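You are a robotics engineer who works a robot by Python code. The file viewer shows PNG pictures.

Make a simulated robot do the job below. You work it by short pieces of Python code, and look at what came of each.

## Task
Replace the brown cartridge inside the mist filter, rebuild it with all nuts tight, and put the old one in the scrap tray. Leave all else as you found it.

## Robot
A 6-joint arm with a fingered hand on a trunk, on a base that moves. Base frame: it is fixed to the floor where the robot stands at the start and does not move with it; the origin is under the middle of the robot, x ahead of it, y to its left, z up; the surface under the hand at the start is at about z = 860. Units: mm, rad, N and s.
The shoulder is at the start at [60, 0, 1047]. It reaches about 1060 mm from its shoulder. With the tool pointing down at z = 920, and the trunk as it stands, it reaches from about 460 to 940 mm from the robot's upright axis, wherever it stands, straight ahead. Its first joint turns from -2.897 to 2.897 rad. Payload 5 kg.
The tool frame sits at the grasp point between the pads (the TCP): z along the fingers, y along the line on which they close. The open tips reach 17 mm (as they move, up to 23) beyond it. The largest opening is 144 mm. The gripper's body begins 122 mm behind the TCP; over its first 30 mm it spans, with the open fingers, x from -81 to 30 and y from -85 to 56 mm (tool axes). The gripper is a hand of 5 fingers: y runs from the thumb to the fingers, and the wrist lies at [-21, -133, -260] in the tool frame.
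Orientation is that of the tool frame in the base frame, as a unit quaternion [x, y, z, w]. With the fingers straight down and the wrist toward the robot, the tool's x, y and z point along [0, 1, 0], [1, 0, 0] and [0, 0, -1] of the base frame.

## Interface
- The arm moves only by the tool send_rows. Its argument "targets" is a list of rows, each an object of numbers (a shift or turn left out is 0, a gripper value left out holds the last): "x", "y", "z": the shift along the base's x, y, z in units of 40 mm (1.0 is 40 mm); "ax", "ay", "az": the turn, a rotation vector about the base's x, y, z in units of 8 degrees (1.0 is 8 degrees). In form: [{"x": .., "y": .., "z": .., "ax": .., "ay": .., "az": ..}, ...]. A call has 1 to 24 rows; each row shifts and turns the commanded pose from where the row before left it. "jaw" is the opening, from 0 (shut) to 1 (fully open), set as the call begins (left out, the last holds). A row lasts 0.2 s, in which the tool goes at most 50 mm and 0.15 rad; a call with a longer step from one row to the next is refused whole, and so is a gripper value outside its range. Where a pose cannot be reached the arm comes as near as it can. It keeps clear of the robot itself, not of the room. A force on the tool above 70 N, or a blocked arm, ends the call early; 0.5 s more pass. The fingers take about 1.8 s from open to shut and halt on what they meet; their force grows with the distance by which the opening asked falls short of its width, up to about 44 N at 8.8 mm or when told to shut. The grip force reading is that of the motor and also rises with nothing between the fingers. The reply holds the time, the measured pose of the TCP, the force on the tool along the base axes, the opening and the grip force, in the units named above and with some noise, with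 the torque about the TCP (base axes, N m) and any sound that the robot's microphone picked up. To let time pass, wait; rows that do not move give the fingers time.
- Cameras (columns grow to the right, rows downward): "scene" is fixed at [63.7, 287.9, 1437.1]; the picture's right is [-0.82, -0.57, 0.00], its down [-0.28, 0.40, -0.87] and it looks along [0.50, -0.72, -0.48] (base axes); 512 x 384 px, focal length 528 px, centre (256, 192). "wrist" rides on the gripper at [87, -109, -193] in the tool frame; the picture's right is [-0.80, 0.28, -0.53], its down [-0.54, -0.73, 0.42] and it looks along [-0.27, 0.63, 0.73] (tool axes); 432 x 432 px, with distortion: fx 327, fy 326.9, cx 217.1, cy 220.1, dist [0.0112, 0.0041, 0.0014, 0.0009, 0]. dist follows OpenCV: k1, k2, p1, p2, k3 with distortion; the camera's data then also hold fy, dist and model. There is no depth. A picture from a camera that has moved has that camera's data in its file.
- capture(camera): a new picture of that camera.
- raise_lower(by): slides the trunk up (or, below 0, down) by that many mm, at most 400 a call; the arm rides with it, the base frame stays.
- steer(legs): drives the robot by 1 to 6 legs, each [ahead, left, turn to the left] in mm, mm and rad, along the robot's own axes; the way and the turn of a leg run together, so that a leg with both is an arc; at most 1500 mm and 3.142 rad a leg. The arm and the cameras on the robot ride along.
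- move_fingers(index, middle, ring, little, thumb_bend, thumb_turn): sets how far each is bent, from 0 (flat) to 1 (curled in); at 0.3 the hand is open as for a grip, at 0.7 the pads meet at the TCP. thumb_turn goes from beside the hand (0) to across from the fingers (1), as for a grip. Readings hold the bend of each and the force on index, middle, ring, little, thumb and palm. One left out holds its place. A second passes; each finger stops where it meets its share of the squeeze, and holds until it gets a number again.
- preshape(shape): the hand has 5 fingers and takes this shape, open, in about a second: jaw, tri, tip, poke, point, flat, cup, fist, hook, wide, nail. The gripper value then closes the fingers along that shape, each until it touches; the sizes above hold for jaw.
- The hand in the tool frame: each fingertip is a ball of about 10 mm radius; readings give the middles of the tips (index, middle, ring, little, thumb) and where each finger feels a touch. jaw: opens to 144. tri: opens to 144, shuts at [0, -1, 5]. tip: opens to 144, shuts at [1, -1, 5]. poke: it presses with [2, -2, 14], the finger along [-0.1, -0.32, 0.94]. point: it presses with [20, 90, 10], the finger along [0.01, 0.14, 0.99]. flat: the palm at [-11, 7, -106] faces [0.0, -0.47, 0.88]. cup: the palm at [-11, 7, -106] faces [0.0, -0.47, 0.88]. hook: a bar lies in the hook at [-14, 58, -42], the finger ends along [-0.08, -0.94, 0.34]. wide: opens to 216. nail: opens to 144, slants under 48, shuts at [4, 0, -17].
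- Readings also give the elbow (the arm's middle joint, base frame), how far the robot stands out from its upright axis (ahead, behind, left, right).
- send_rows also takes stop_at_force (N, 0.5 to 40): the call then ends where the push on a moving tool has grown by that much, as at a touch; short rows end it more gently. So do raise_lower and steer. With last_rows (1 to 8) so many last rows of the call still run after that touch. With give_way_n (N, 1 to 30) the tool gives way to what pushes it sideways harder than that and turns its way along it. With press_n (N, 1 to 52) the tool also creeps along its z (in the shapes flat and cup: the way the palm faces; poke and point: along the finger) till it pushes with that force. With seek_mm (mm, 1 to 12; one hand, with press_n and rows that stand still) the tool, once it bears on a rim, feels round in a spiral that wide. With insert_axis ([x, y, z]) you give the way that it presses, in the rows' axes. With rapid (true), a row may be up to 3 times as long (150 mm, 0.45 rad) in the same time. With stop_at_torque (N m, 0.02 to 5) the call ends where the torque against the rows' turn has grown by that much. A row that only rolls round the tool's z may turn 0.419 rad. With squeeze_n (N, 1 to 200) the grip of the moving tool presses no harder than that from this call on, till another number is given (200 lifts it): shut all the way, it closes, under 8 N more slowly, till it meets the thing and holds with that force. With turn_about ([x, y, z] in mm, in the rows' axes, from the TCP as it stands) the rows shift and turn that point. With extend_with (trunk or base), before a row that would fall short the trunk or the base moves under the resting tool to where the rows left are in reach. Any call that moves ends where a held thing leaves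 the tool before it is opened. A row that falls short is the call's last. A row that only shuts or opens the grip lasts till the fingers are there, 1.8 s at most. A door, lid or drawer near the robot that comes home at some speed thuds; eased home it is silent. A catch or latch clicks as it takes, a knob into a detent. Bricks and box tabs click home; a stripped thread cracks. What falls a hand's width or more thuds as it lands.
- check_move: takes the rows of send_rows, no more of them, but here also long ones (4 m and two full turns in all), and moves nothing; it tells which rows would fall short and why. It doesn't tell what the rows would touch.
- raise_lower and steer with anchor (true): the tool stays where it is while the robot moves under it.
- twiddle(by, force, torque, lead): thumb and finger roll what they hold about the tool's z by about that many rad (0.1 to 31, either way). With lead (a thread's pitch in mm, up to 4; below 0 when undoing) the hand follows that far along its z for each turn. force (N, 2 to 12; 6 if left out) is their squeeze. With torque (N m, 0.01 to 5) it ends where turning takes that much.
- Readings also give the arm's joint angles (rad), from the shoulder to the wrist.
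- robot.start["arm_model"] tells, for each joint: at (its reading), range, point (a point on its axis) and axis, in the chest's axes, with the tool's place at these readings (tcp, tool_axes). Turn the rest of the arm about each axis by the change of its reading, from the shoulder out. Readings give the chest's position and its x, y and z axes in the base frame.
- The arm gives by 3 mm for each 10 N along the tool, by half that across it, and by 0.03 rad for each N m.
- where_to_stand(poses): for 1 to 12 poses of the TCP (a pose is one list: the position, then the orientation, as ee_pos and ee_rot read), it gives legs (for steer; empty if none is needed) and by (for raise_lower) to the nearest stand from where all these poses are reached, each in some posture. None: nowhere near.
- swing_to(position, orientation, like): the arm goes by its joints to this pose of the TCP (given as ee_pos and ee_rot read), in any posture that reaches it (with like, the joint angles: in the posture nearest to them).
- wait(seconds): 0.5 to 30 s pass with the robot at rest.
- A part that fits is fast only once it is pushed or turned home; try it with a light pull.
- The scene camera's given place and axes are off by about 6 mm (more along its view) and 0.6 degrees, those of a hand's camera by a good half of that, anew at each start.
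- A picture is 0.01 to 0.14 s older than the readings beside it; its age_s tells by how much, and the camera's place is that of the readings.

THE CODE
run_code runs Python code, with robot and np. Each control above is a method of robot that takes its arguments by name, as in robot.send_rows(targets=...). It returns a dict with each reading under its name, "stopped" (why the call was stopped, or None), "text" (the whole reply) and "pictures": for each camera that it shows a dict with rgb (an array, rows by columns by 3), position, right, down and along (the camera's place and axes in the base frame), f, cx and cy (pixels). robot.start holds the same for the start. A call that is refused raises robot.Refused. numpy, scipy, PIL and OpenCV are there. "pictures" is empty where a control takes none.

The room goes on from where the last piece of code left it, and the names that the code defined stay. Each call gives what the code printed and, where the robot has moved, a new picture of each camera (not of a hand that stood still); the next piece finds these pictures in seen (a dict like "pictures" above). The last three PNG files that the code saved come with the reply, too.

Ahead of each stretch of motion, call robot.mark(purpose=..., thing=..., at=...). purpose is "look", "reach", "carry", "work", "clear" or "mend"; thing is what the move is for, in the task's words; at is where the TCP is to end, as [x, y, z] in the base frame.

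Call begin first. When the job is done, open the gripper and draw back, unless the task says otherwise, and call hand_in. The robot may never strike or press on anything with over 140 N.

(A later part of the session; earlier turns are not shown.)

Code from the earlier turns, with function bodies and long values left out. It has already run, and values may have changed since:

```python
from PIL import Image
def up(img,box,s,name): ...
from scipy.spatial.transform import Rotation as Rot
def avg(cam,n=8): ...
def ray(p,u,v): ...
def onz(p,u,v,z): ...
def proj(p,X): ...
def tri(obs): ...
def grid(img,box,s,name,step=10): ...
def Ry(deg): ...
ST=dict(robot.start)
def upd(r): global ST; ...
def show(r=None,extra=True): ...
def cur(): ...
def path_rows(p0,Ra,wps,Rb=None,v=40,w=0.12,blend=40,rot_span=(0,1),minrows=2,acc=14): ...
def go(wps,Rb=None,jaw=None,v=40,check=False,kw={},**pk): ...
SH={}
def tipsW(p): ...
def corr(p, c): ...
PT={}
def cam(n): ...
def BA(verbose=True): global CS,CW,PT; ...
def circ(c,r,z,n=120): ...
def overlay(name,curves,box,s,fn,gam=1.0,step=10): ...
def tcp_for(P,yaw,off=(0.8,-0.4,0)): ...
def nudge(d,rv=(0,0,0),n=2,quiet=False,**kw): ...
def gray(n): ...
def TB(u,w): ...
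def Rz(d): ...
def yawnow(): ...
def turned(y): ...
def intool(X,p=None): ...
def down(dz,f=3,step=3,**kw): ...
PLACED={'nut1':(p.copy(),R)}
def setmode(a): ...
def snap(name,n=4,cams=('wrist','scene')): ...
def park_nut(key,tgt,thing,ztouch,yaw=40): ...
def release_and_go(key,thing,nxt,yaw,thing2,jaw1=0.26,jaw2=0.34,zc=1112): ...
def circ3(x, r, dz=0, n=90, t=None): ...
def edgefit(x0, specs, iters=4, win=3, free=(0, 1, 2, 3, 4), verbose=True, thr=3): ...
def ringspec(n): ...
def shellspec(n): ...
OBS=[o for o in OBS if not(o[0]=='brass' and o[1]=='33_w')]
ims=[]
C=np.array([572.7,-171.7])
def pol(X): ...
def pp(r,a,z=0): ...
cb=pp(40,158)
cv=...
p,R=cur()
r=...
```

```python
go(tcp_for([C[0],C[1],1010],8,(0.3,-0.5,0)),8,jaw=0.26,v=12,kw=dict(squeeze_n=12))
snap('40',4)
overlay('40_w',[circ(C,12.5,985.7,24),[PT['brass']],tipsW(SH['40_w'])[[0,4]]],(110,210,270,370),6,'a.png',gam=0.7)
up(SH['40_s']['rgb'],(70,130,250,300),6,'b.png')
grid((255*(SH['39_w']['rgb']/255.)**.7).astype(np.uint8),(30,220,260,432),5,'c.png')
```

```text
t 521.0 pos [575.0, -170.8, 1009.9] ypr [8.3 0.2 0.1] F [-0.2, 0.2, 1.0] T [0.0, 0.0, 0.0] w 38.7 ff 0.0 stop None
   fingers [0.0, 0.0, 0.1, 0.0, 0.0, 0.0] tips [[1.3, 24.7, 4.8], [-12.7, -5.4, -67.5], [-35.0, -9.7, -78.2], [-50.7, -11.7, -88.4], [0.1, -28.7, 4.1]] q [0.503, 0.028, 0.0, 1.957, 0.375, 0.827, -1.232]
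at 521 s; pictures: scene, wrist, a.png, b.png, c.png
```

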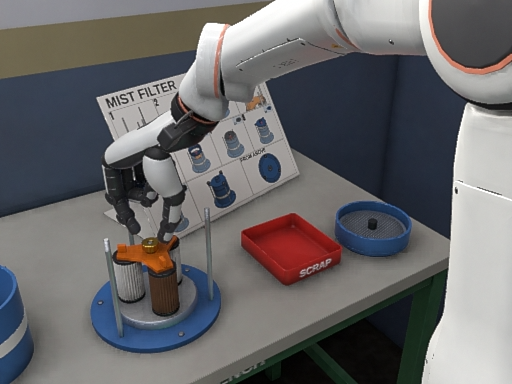

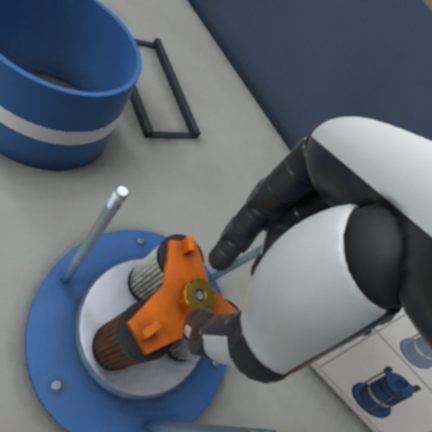

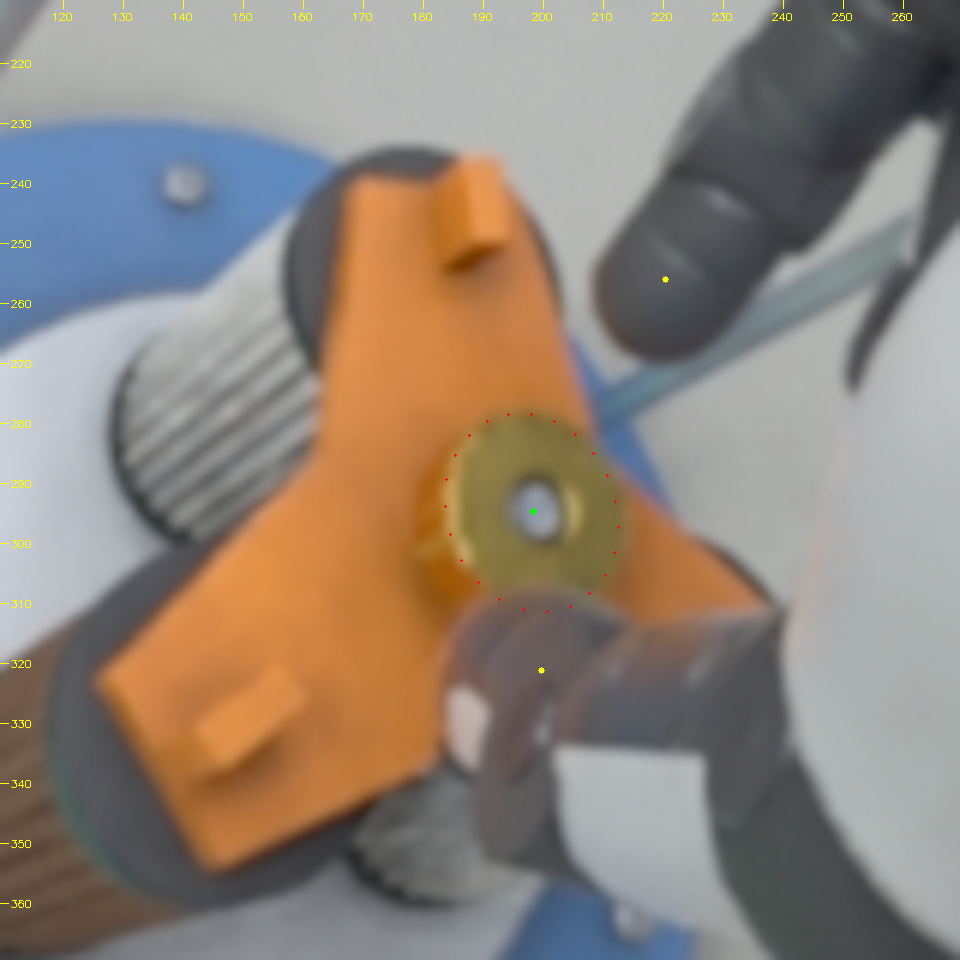

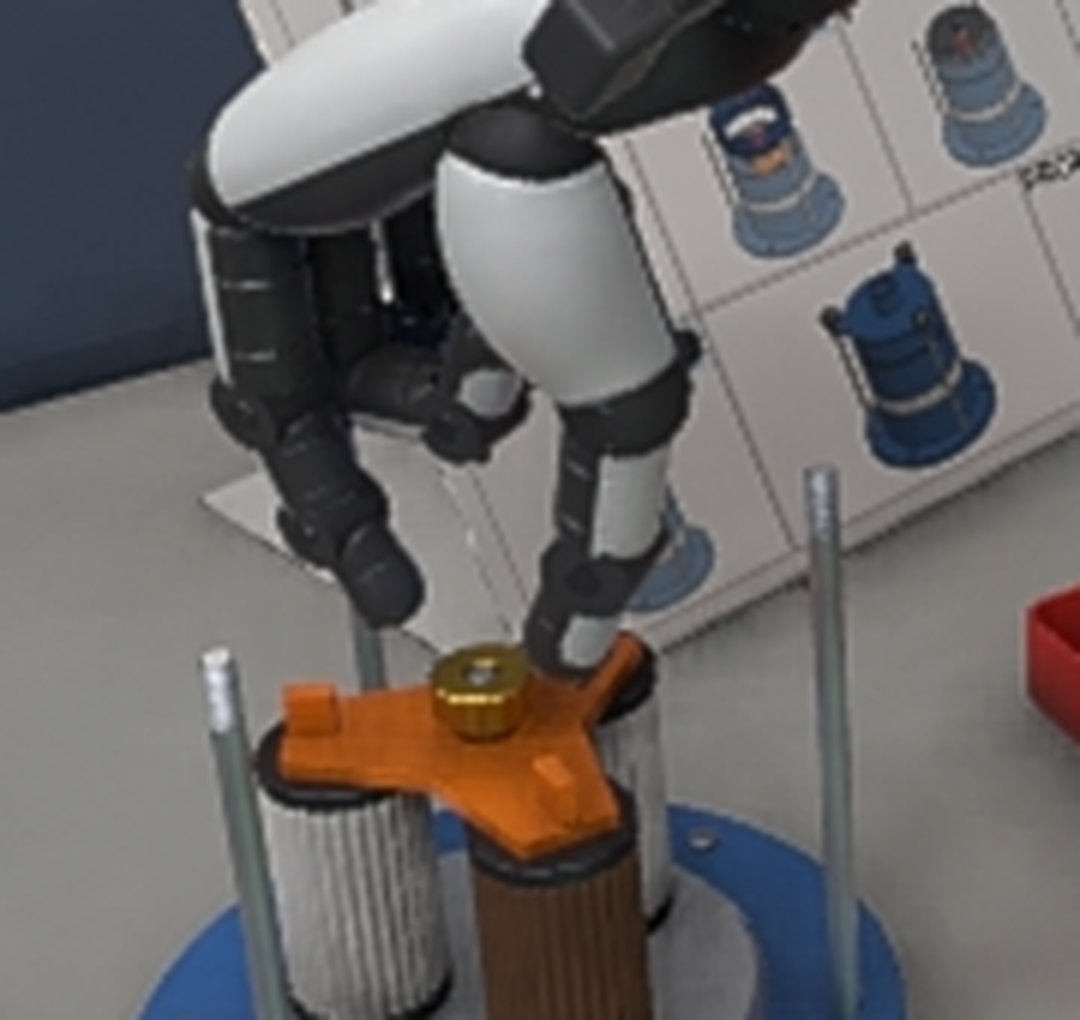

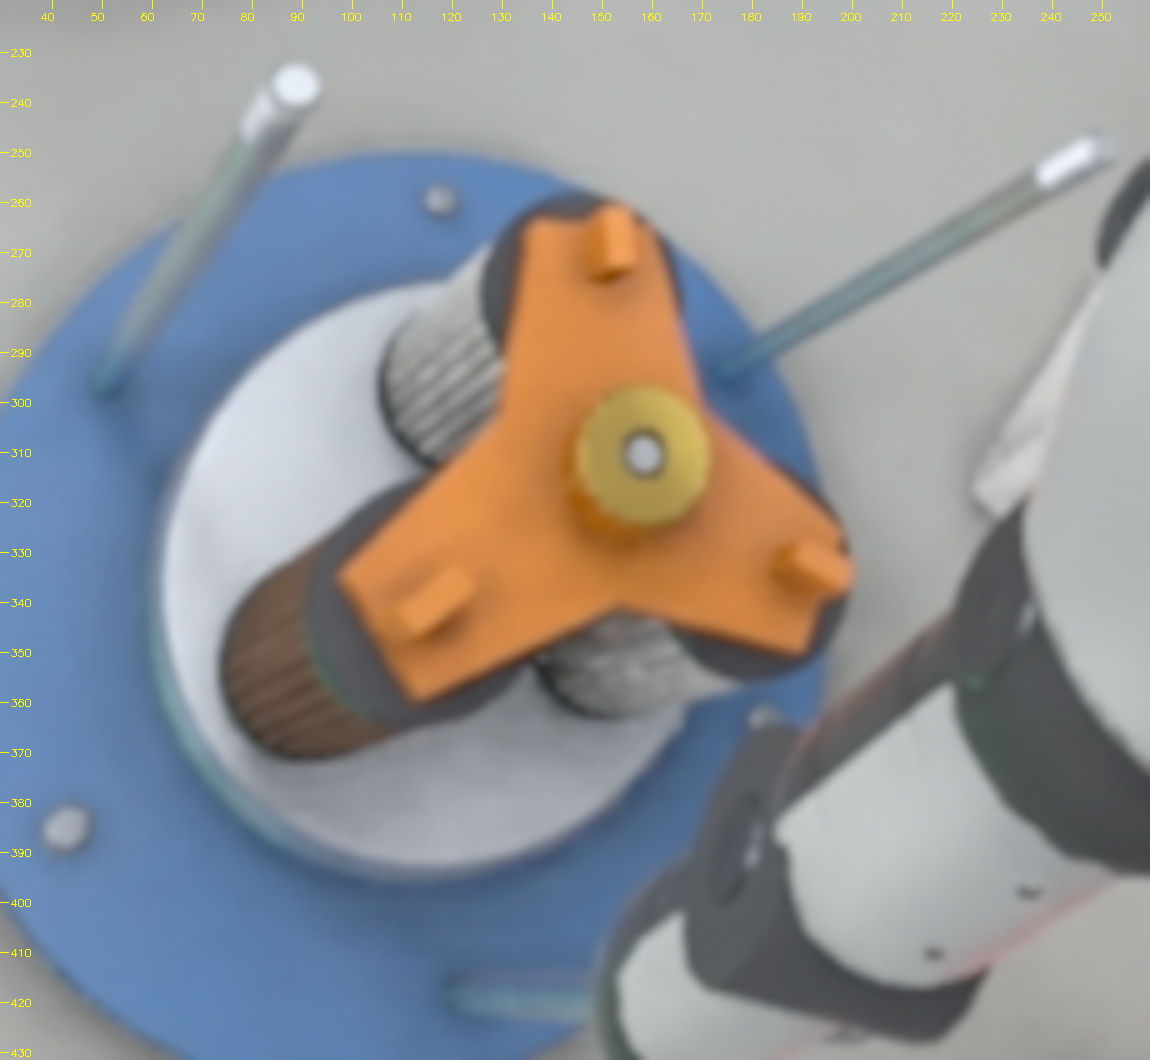

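```python
OBS+=[('brass','39_w',158.6,310.2),('brass','40_w',198.9,294.3),('tipF','39_w',88.6,236.2),('bolt','39_w',42.6,385.0),('rodF','39_w',50.5,296.3),('tipB','39_w',248.5,249.3,1.5),('tipB','21_s',123.9,185.2),('tipB','13_w',196.8,293.6,1.2)]
BA()
go(tcp_for([PT['brass'][0],PT['brass'][1],987.5],8,(0.5,-1,0)),8,v=10,kw=dict(stop_at_force=5))
snap('41',4)
overlay('41_w',[circ(PT['brass'],13,985.7,24),[PT['brass']],tipsW(SH['41_w'])[[0,4]]],(110,210,270,370),6,'a.png',gam=0.7)
up(SH['41_s']['rgb'],(70,130,250,300),6,'b.png')
```

```text
CS [0.51, -0.66, 1.43, 0.27, 0.35, -0.13] CW [-1.09, 2.25, 1.96, -0.16, 0.05, -0.09] rms 0.51 max 2.0
bolt [ 490.3 -137.5  871.9] [0.6 0.5 1.3]
brass [ 573.2 -171.8  985.6] [0.7 0.6 1.2]
nutB [ 653.7 -204.3 1048.8] [1.3 0.8 1.4]
nutF [ 560.9  -84.1 1048.1] [1.  0.5 1.3]
nutR [ 502.8 -224.8 1049.2] [0.9 0.7 1.1]
rodF [562.3 -85.1 869.1] [0.9 0.6 1.5]
rodR [ 504.  -226.4  869.5] [1.1 0.9 1.7]
spig [ 572.9 -171.6 1057.8] [0.9 0.6 1.2]
tipB [ 655.4 -205.1 1042.6] [1.6 1.1 1.7]
tipF [ 561.2  -84.6 1043.4] [0.6 0.4 0.9]
tipR [ 503.4 -225.7 1043.2] [0.5 0.5 1.1]
t 522.3 pos [574.2, -171.2, 987.4] ypr [ 7.8  0.1 -0.1] F [0.7, 1.2, 2.0] T [0.02, -0.02, 0.04] w 35.6 ff 0.0 stop None
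   fingers [2.3, 0.0, 0.1, 0.0, 0.0, 0.1] tips [[0.3, 28.6, 6.3], [-11.7, -5.6, -66.2], [-34.3, -10.4, -78.5], [-51.5, -11.8, -87.6], [-0.7, -29.5, 5.7]] q [0.503, 0.044, 0.0, 1.995, 0.429, 0.763, -1.255]
at 522 s; pictures: scene, wrist, a.png, b.png
```

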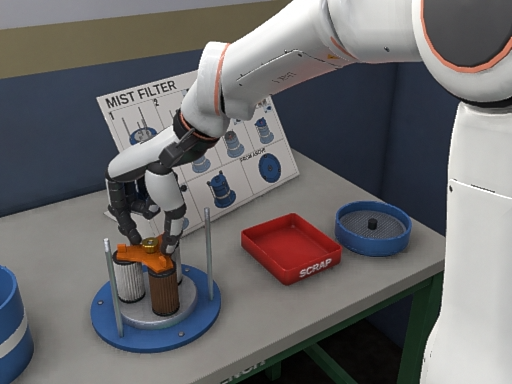

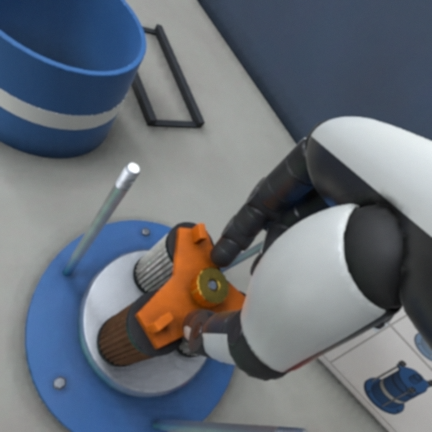

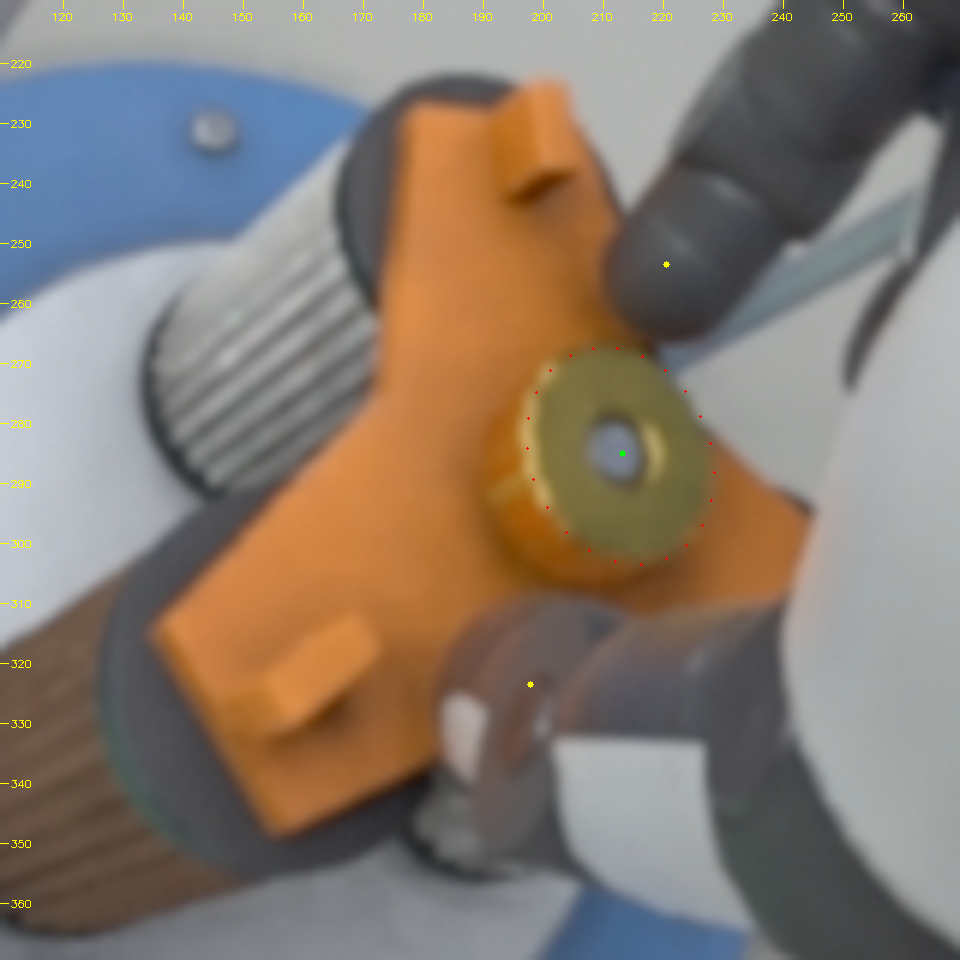

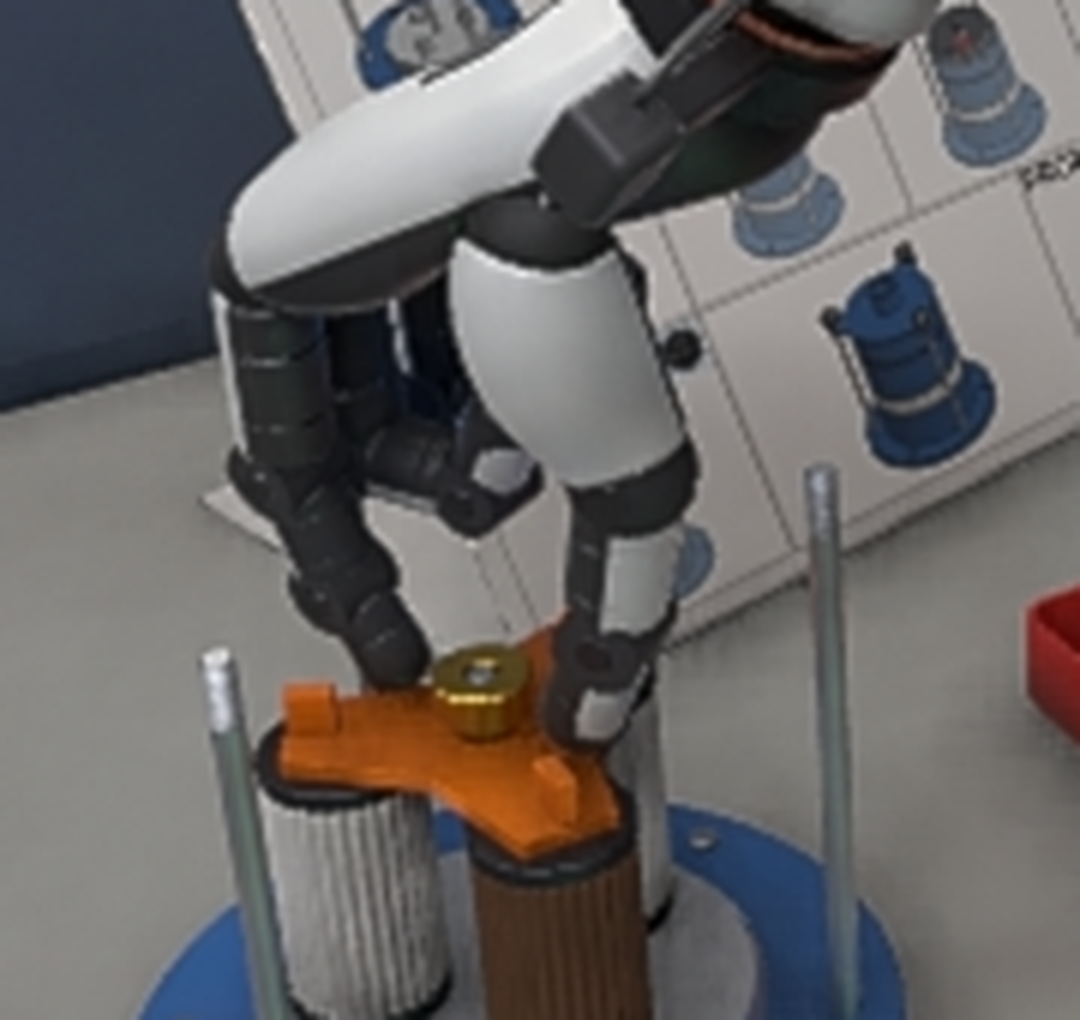

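```python
nudge([-0.3,-0.4,1.5],n=1)
robot.mark(purpose='work',thing='brass nut of the mist filter',at=[573.2,-171.8,995])
r=upd(robot.twiddle(by=-31,lead=-1.0,force=8)); show(r); print(r['text'].split('\n')[-3:])
snap('42',6)
overlay('42_w',[circ(PT['brass'],13,985.7,24),[PT['brass']],tipsW(SH['42_w'])[[0,4]]],(110,210,270,370),6,'a.png',gam=0.7)
overlay('42_s',[circ(PT['brass'],13,985.7,24),tipsW(SH['42_w'])[[0,4]]],(95,190,215,290),8,'b.png',gam=0.7)
```

```text
t 522.9 pos [574.7, -173.7, 988.9] ypr [ 7.8  0.1 -0.1] F [-1.0, -0.3, 0.4] T [0.01, -0.03, -0.02] w 35.6 ff 0.1 stop None
   fingers [0.0, 0.0, 0.0, 0.0, 0.1, 0.0] tips [[0.3, 28.6, 6.3], [-11.7, -5.6, -66.2], [-34.3, -10.4, -78.5], [-51.5, -11.8, -87.6], [-0.7, -29.5, 5.7]] q [0.503, 0.044, 0.0, 1.991, 0.424, 0.766, -1.253]
t 595.6 pos [574.7, -172.1, 991.0] ypr [77.9 -0.5 -0. ] F [-0.3, -0.1, 0.2] T [-0.03, 0.01, 0.01] w 27.8 ff 0.1 stop None
   fingers [0.0, 0.1, 0.0, 0.0, 0.1, 0.0] tips [[-0.3, 24.3, 6.3], [-12.3, -6.1, -68.6], [-34.3, -10.0, -79.8], [-52.0, -11.2, -88.5], [1.0, -24.4, 4.7]] q [0.546, 0.447, 0.0, 1.456, 0.049, 1.799, -2.601]
['chest axes: [[1.0, 0.0, -0.0011], [0.0, 1.0, 0.0003], [0.0011, -0.0003, 1.0]]', 'fingers rolled: -7.33', 'strokes: 7']
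at 596 s; pictures: scene, wrist, a.png, b.png
```

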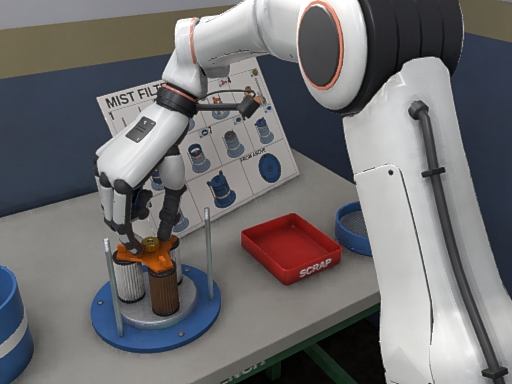

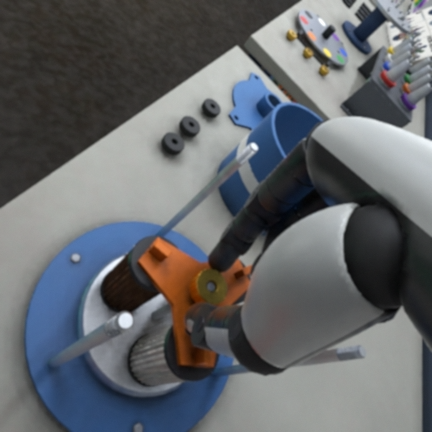

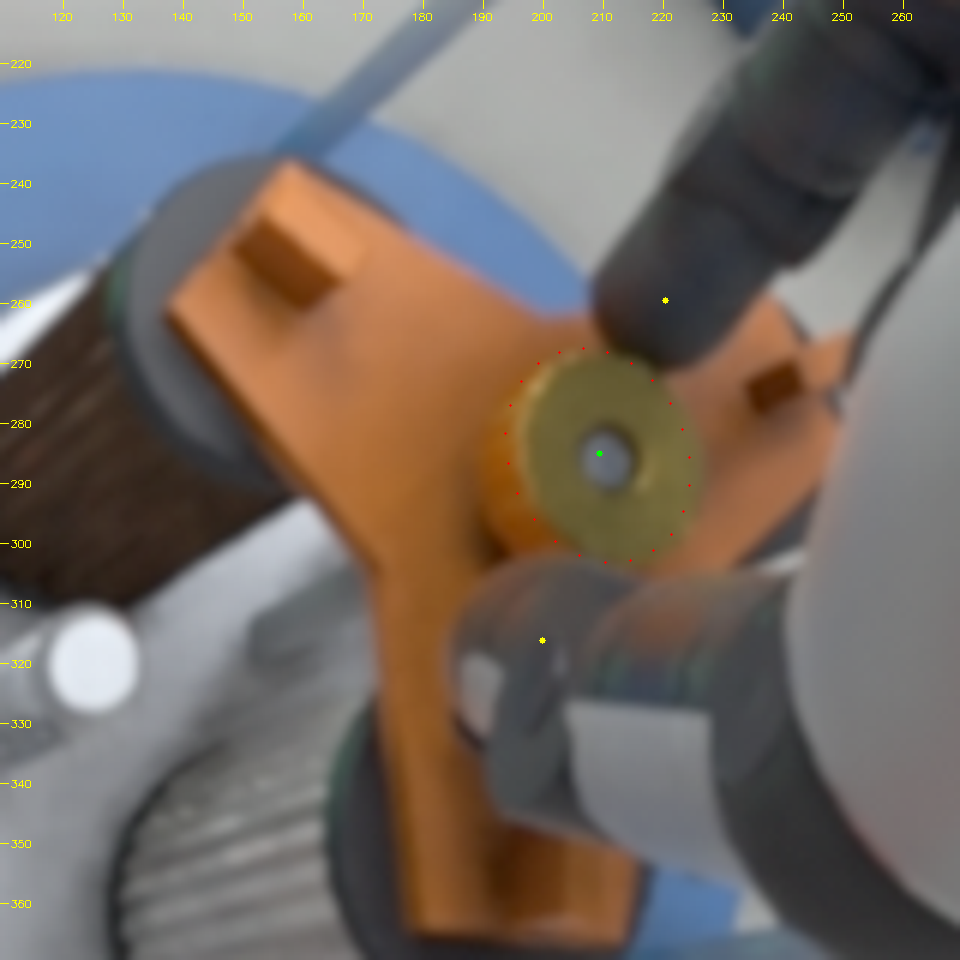

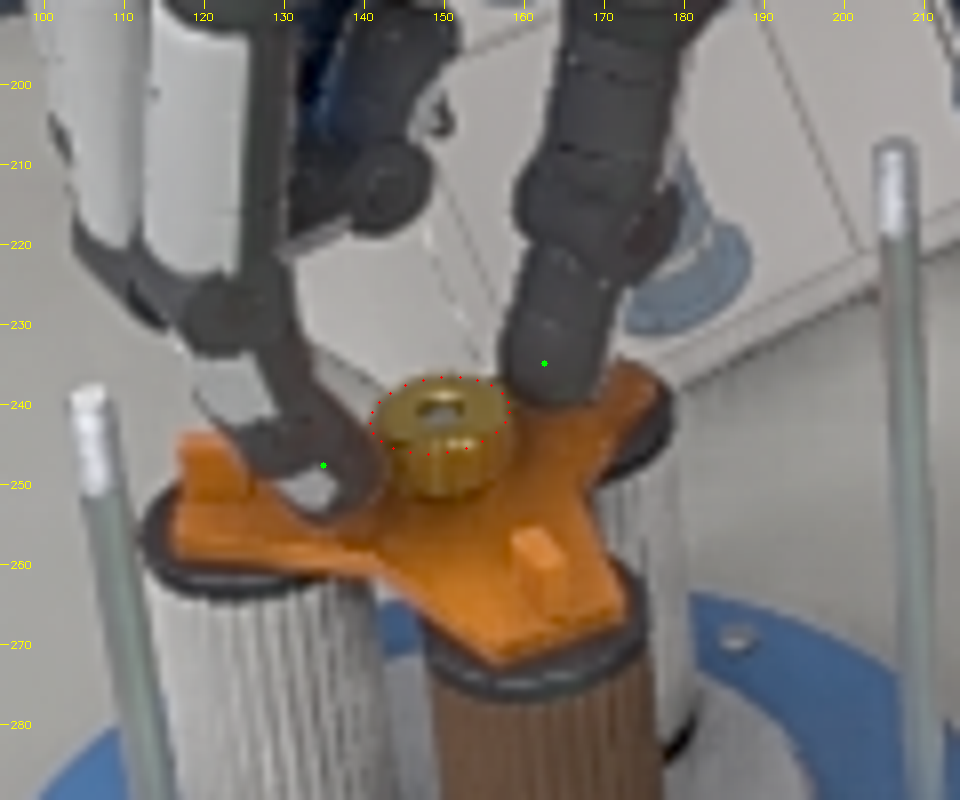

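```python
nudge([-0.5,0.2,-1.2],n=1)
r=upd(robot.twiddle(by=-31,lead=-1.0,force=8)); show(r); print(r['text'].split('\n')[-3:])
snap('43',6)
overlay('43_w',[circ(PT['brass'],13,985.7,24),[PT['brass']],tipsW(SH['43_w'])[[0,4]]],(110,210,270,370),6,'a.png',gam=0.7)
overlay('43_s',[circ(PT['brass'],13,985.7,24),tipsW(SH['43_w'])[[0,4]]],(95,190,215,290),8,'b.png',gam=0.7)
```

```text
t 596.1 pos [574.2, -172.7, 988.5] ypr [77.9 -0.5 -0. ] F [0.3, 0.4, 0.0] T [0.01, 0.01, 0.01] w 27.8 ff 0.1 stop None
   fingers [0.0, 0.0, 0.0, 0.0, 0.1, 0.0] tips [[-0.3, 24.3, 6.3], [-12.1, -5.1, -65.7], [-34.3, -10.0, -79.8], [-52.2, -12.0, -88.1], [1.0, -24.4, 4.7]] q [0.546, 0.449, 0.0, 1.459, 0.051, 1.794, -2.601]
t 666.7 pos [574.5, -173.3, 994.7] ypr [78.2 -1.1  0.6] F [0.6, 0.2, -0.4] T [0.0, 0.0, -0.02] w 30.2 ff 0.0 stop None
   fingers [0.0, 0.1, 0.1, 0.1, 0.1, 0.0] tips [[0.2, 26.4, 6.1], [-12.1, -5.1, -65.7], [-35.4, -10.7, -79.0], [-50.8, -12.0, -88.0], [0.6, -27.0, 4.5]] q [0.552, 0.45, 0.0, 1.449, 0.052, 1.815, -2.62]
['chest axes: [[1.0, 0.0, -0.0011], [0.0, 1.0, 0.0003], [0.0011, -0.0003, 1.0]]', 'fingers rolled: -6.283', 'strokes: 6']
at 667 s; pictures: scene, wrist, a.png, b.png
```

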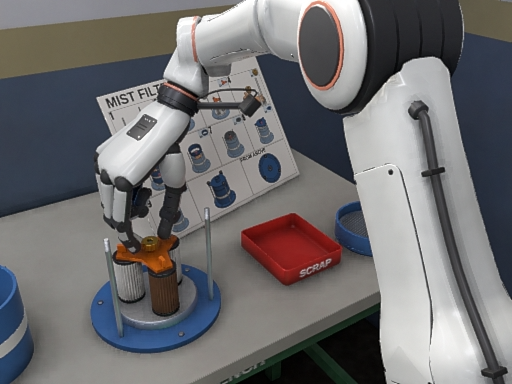

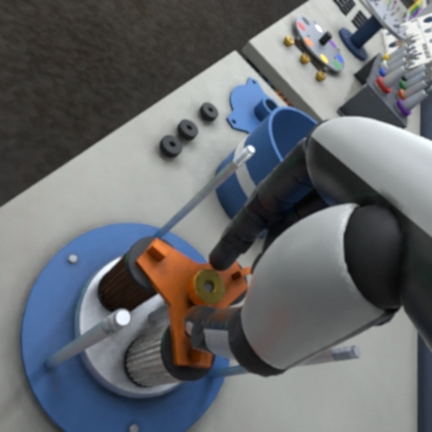

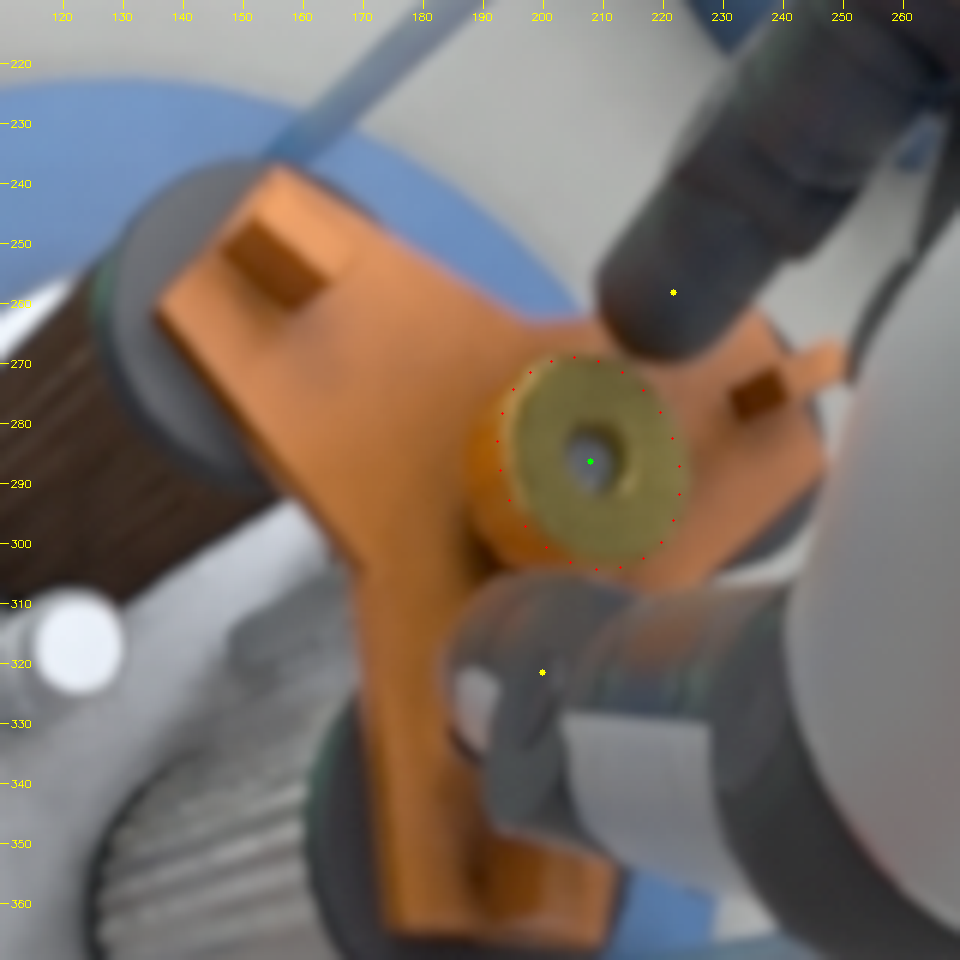

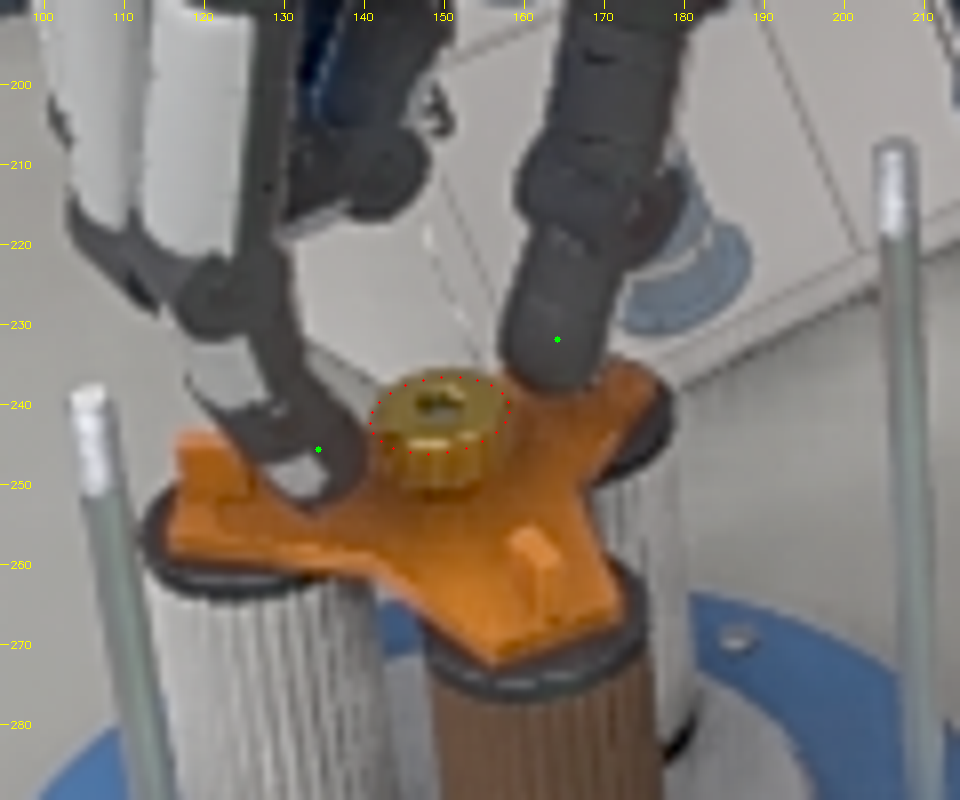

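```python
nudge([-0.8,0.8,-5.5],rv=[-0.5,1.0,0],n=2,stop_at_force=5)
r=upd(robot.twiddle(by=-31,lead=-1.0,force=8)); show(r); print(r['text'].split('\n')[-3:])
snap('44',6)
overlay('44_w',[circ(PT['brass'],13,985.7,24),[PT['brass']],tipsW(SH['44_w'])[[0,4]]],(110,210,270,370),6,'a.png',gam=0.7)
overlay('44_s',[circ(PT['brass'],13,985.7,24),tipsW(SH['44_w'])[[0,4]]],(95,190,215,290),8,'b.png',gam=0.7)
```

```text
t 667.5 pos [573.7, -172.2, 986.9] ypr [78.4 -0.1  0.1] F [0.1, 0.4, 0.3] T [-0.04, 0.0, 0.01] w 30.0 ff 0.0 stop None
   fingers [0.1, 0.1, 0.0, 0.0, 0.0, 0.0] tips [[0.2, 26.4, 6.1], [-12.1, -5.1, -65.7], [-36.3, -9.2, -78.2], [-50.8, -12.0, -88.0], [0.6, -27.0, 4.5]] q [0.545, 0.456, 0.0, 1.452, 0.044, 1.806, -2.608]
t 737.0 pos [574.4, -171.7, 990.5] ypr [78.5 -1.3  0.8] F [-0.3, -0.9, 0.4] T [-0.04, -0.01, -0.03] w 29.6 ff 0.0 stop None
   fingers [0.1, 0.0, 0.1, 0.0, 0.1, 0.0] tips [[-0.2, 24.9, 5.4], [-12.1, -5.1, -65.7], [-35.0, -9.9, -79.4], [-52.0, -11.3, -87.8], [-0.1, -26.3, 3.9]] q [0.553, 0.447, 0.0, 1.461, 0.059, 1.808, -2.628]
['chest axes: [[1.0, 0.0, -0.0011], [0.0, 1.0, 0.0003], [0.0011, -0.0003, 1.0]]', 'fingers rolled: -6.283', 'strokes: 6']
at 737 s; pictures: scene, wrist, a.png, b.png
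```

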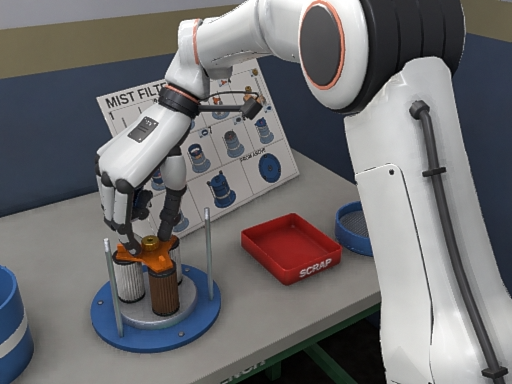

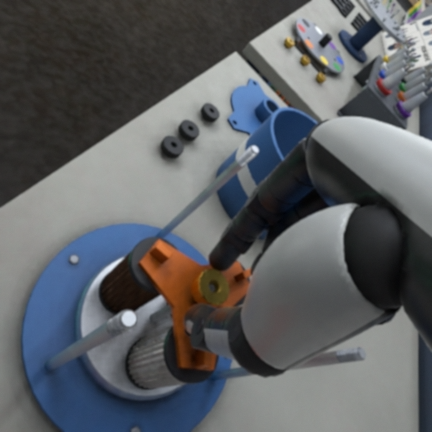

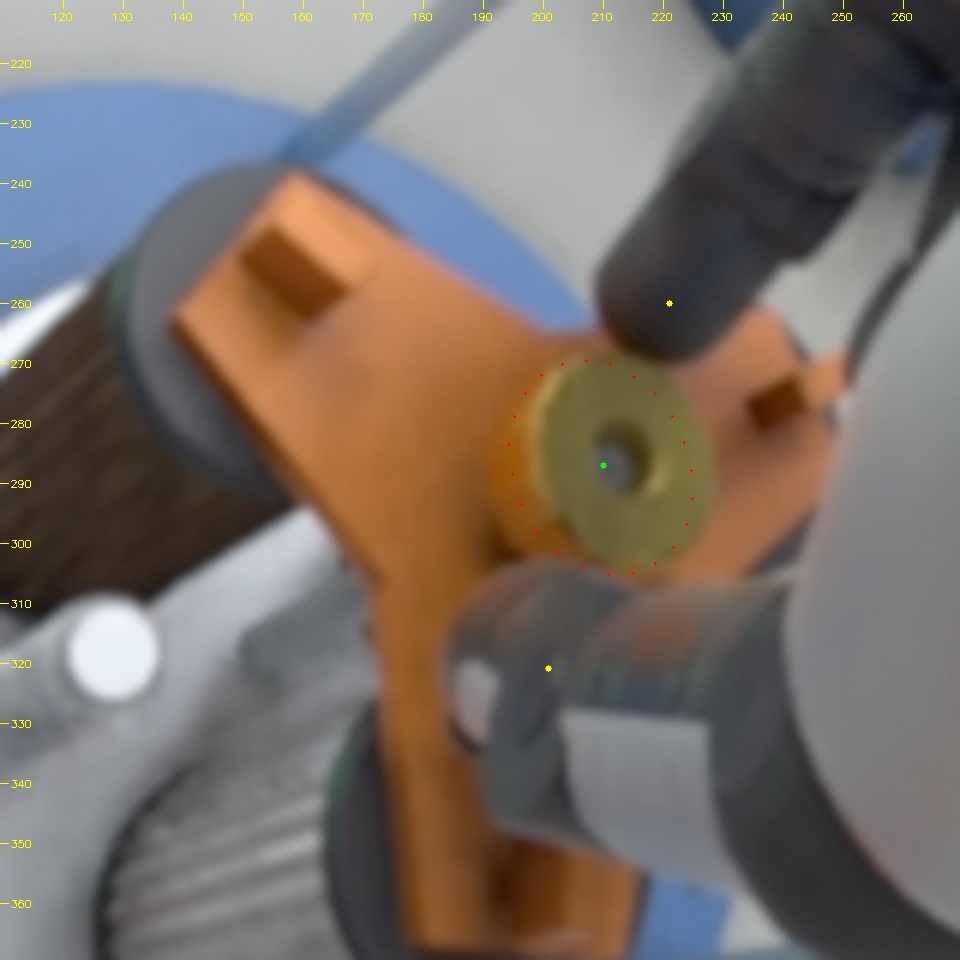

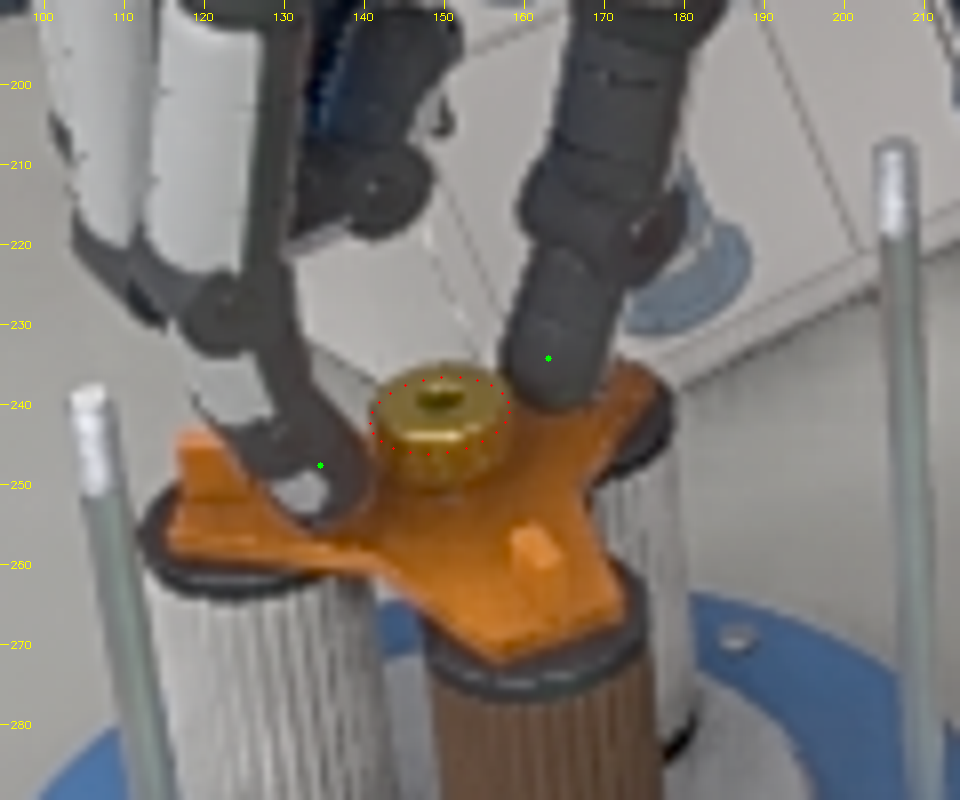

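```python
r=upd(robot.twiddle(by=-31,lead=-1.0,force=8)); show(r); print(r['text'].split('\n')[-3:])
snap('45',6)
overlay('45_w',[circ(PT['brass'],13,985.7,24),[PT['brass']],tipsW(SH['45_w'])[[0,4]]],(110,210,270,370),6,'a.png',gam=0.7)
overlay('45_s',[circ(PT['brass'],13,985.7,24),tipsW(SH['45_w'])[[0,4]]],(95,190,215,290),8,'b.png',gam=0.7)
```

```text
t 758.9 pos [574.9, -171.6, 995.8] ypr [78.5 -1.2  0.8] F [0.4, 0.0, -0.3] T [0.0, 0.03, 0.0] w 23.5 ff 8.3 stop it has come off its thread and is still held
   fingers [6.8, 0.0, 0.1, 0.0, 6.7, 0.0] tips [[1.5, 20.1, 5.2], [-11.7, -4.3, -82.9], [-35.2, -6.9, -92.5], [-51.7, -7.5, -100.0], [1.2, -22.0, 4.0]] q [0.553, 0.447, 0.0, 1.449, 0.052, 1.82, -2.628]
['fingers rolled: -2.094', 'strokes: 2', 'stopped: it has come off its thread and is still held']
at 759 s; pictures: scene, wrist, a.png, b.png
```

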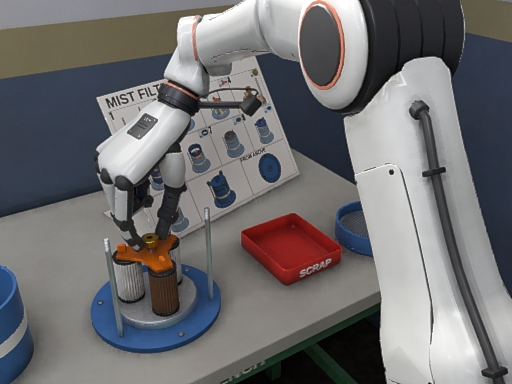

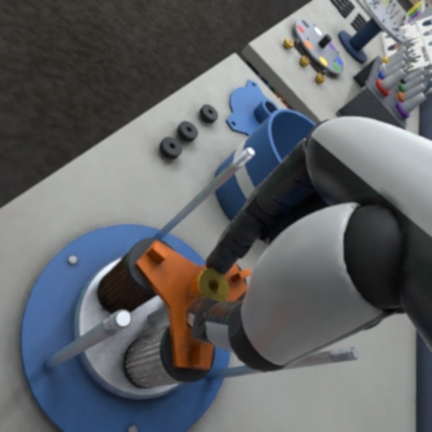

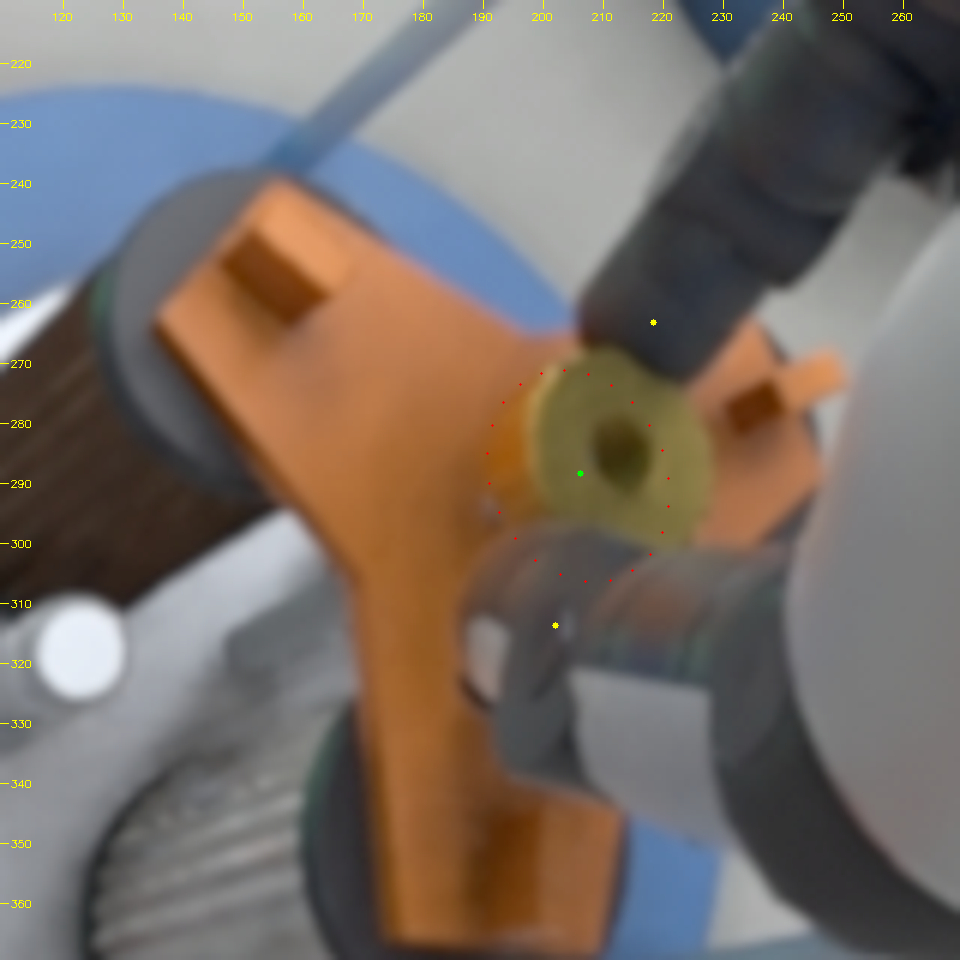

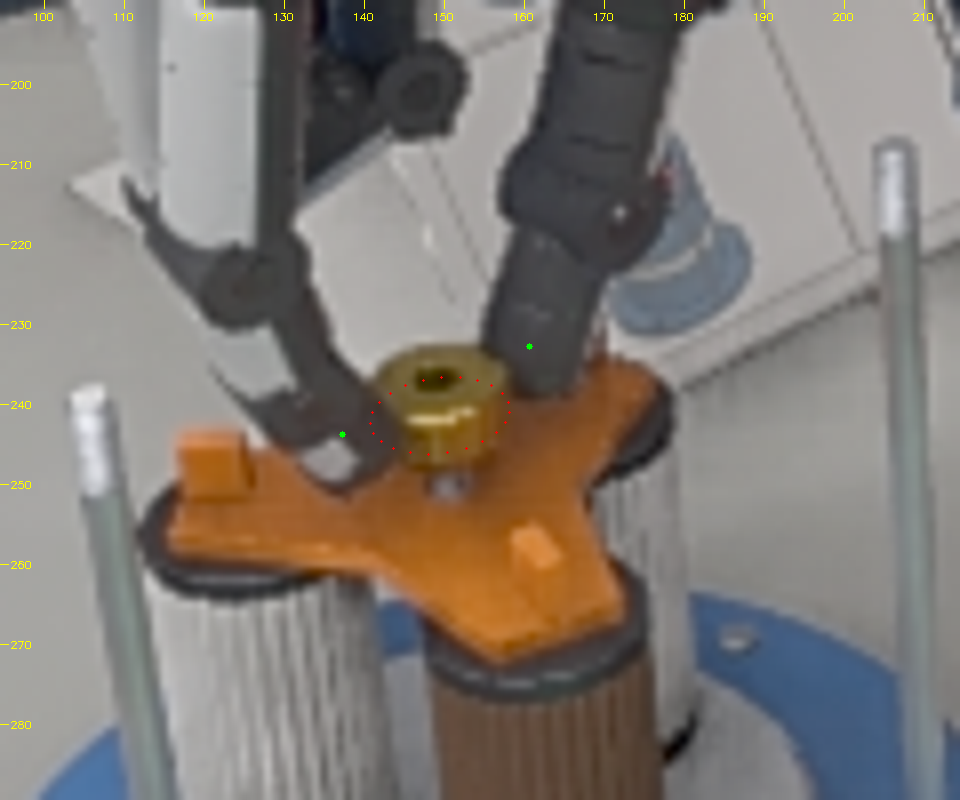

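```python
X,e=tri([(cam('45_s'),148.8,236.6),(cam('45_w'),213.3,284.4)]); print(X,e,intool(X))
tb=TB(320,52); p,R=cur()
go([[p[0],p[1],1105],[tb[0],tb[1],1105],[tb[0],tb[1],880]],turned(10),blend=60,rot_span=(0.2,0.7),check=True)
```

```text
[ 573.2 -171.4  994.7] [0.1, 0.1] [ 1.8 -0.2  1.1]
23 rows
every row is in reach
fingertips at the last pose, as now bent (base frame): [[396.0, -325.0, 876.0], [373.0, -340.0, 964.0], [373.0, -363.0, 974.0], [375.0, -380.0, 982.0], [354.0, -332.0, 876.0]]
at 759 s; pictures: scene, wrist
```

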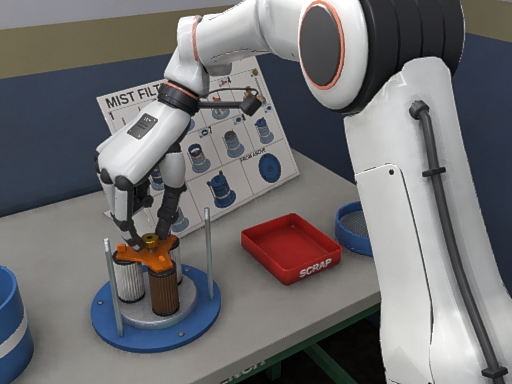

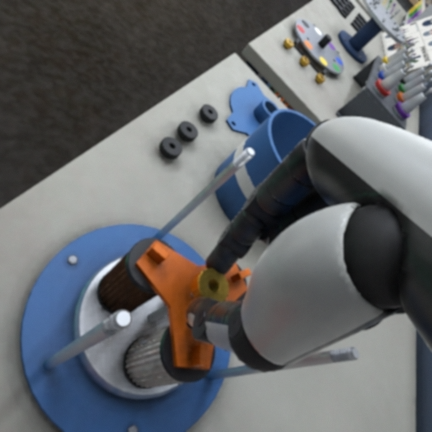

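```python
robot.mark(purpose='carry',thing='brass nut of the mist filter',at=[tb[0],tb[1],878])
go(p+[0,0,16],v=8,kw=dict(stop_at_force=5,squeeze_n=12))
if not ST['stopped']:
    go([[p[0],p[1],1120],[tb[0],tb[1],1110],[tb[0],tb[1],890]],turned(10),blend=55,rot_span=(0.22,0.72))
    down(18,3,2.5)
snap('46',4)
```

```text
t 760.0 pos [574.9, -172.6, 1012.3] ypr [78.5 -1.2  0.8] F [0.1, 0.6, 0.0] T [0.02, -0.01, 0.02] w 20.5 ff 12.3 stop None
   fingers [10.3, 0.0, 0.0, 0.0, 10.3, 0.0] tips [[1.8, 19.4, 6.0], [-11.7, -4.3, -82.9], [-36.7, -6.7, -93.0], [-51.7, -7.5, -100.0], [-0.8, -21.0, 4.4]] q [0.553, 0.438, 0.0, 1.421, 0.03, 1.862, -2.627]
t 764.9 pos [375.1, -328.0, 888.8] ypr [10.1 -1.1 -0.8] F [-0.1, 0.1, -1.1] T [0.0, -0.03, -0.01] w 20.6 ff 11.3 stop None
   fingers [10.3, 0.0, 0.0, 0.0, 10.3, 0.0] tips [[1.8, 19.4, 6.0], [-11.7, -4.3, -82.9], [-36.7, -6.7, -93.0], [-51.7, -7.5, -100.0], [0.8, -21.6, 4.5]] q [1.11, 0.113, 0.0, 2.19, 0.644, 0.981, -2.183]
t 767.0 pos [376.3, -329.8, 878.1] ypr [10.1 -1.2 -1.1] F [-0.3, 0.2, -0.2] T [0.03, -0.01, 0.01] w 21.3 ff 11.1 stop stopped in row 8: the force on the tool changed by as much as was asked; the commanded pose now lies on the row's line, as far along as the tool got
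   fingers [10.2, 0.0, 0.1, 0.0, 10.5, 0.0] tips [[1.8, 19.4, 6.0], [-11.7, -4.3, -82.9], [-36.7, -6.7, -93.0], [-51.7, -7.5, -100.0], [0.3, -21.9, 3.6]] q [1.112, 0.134, 0.0, 2.197, 0.672, 0.96, -2.21]
at 767 s; pictures: scene, wrist
```

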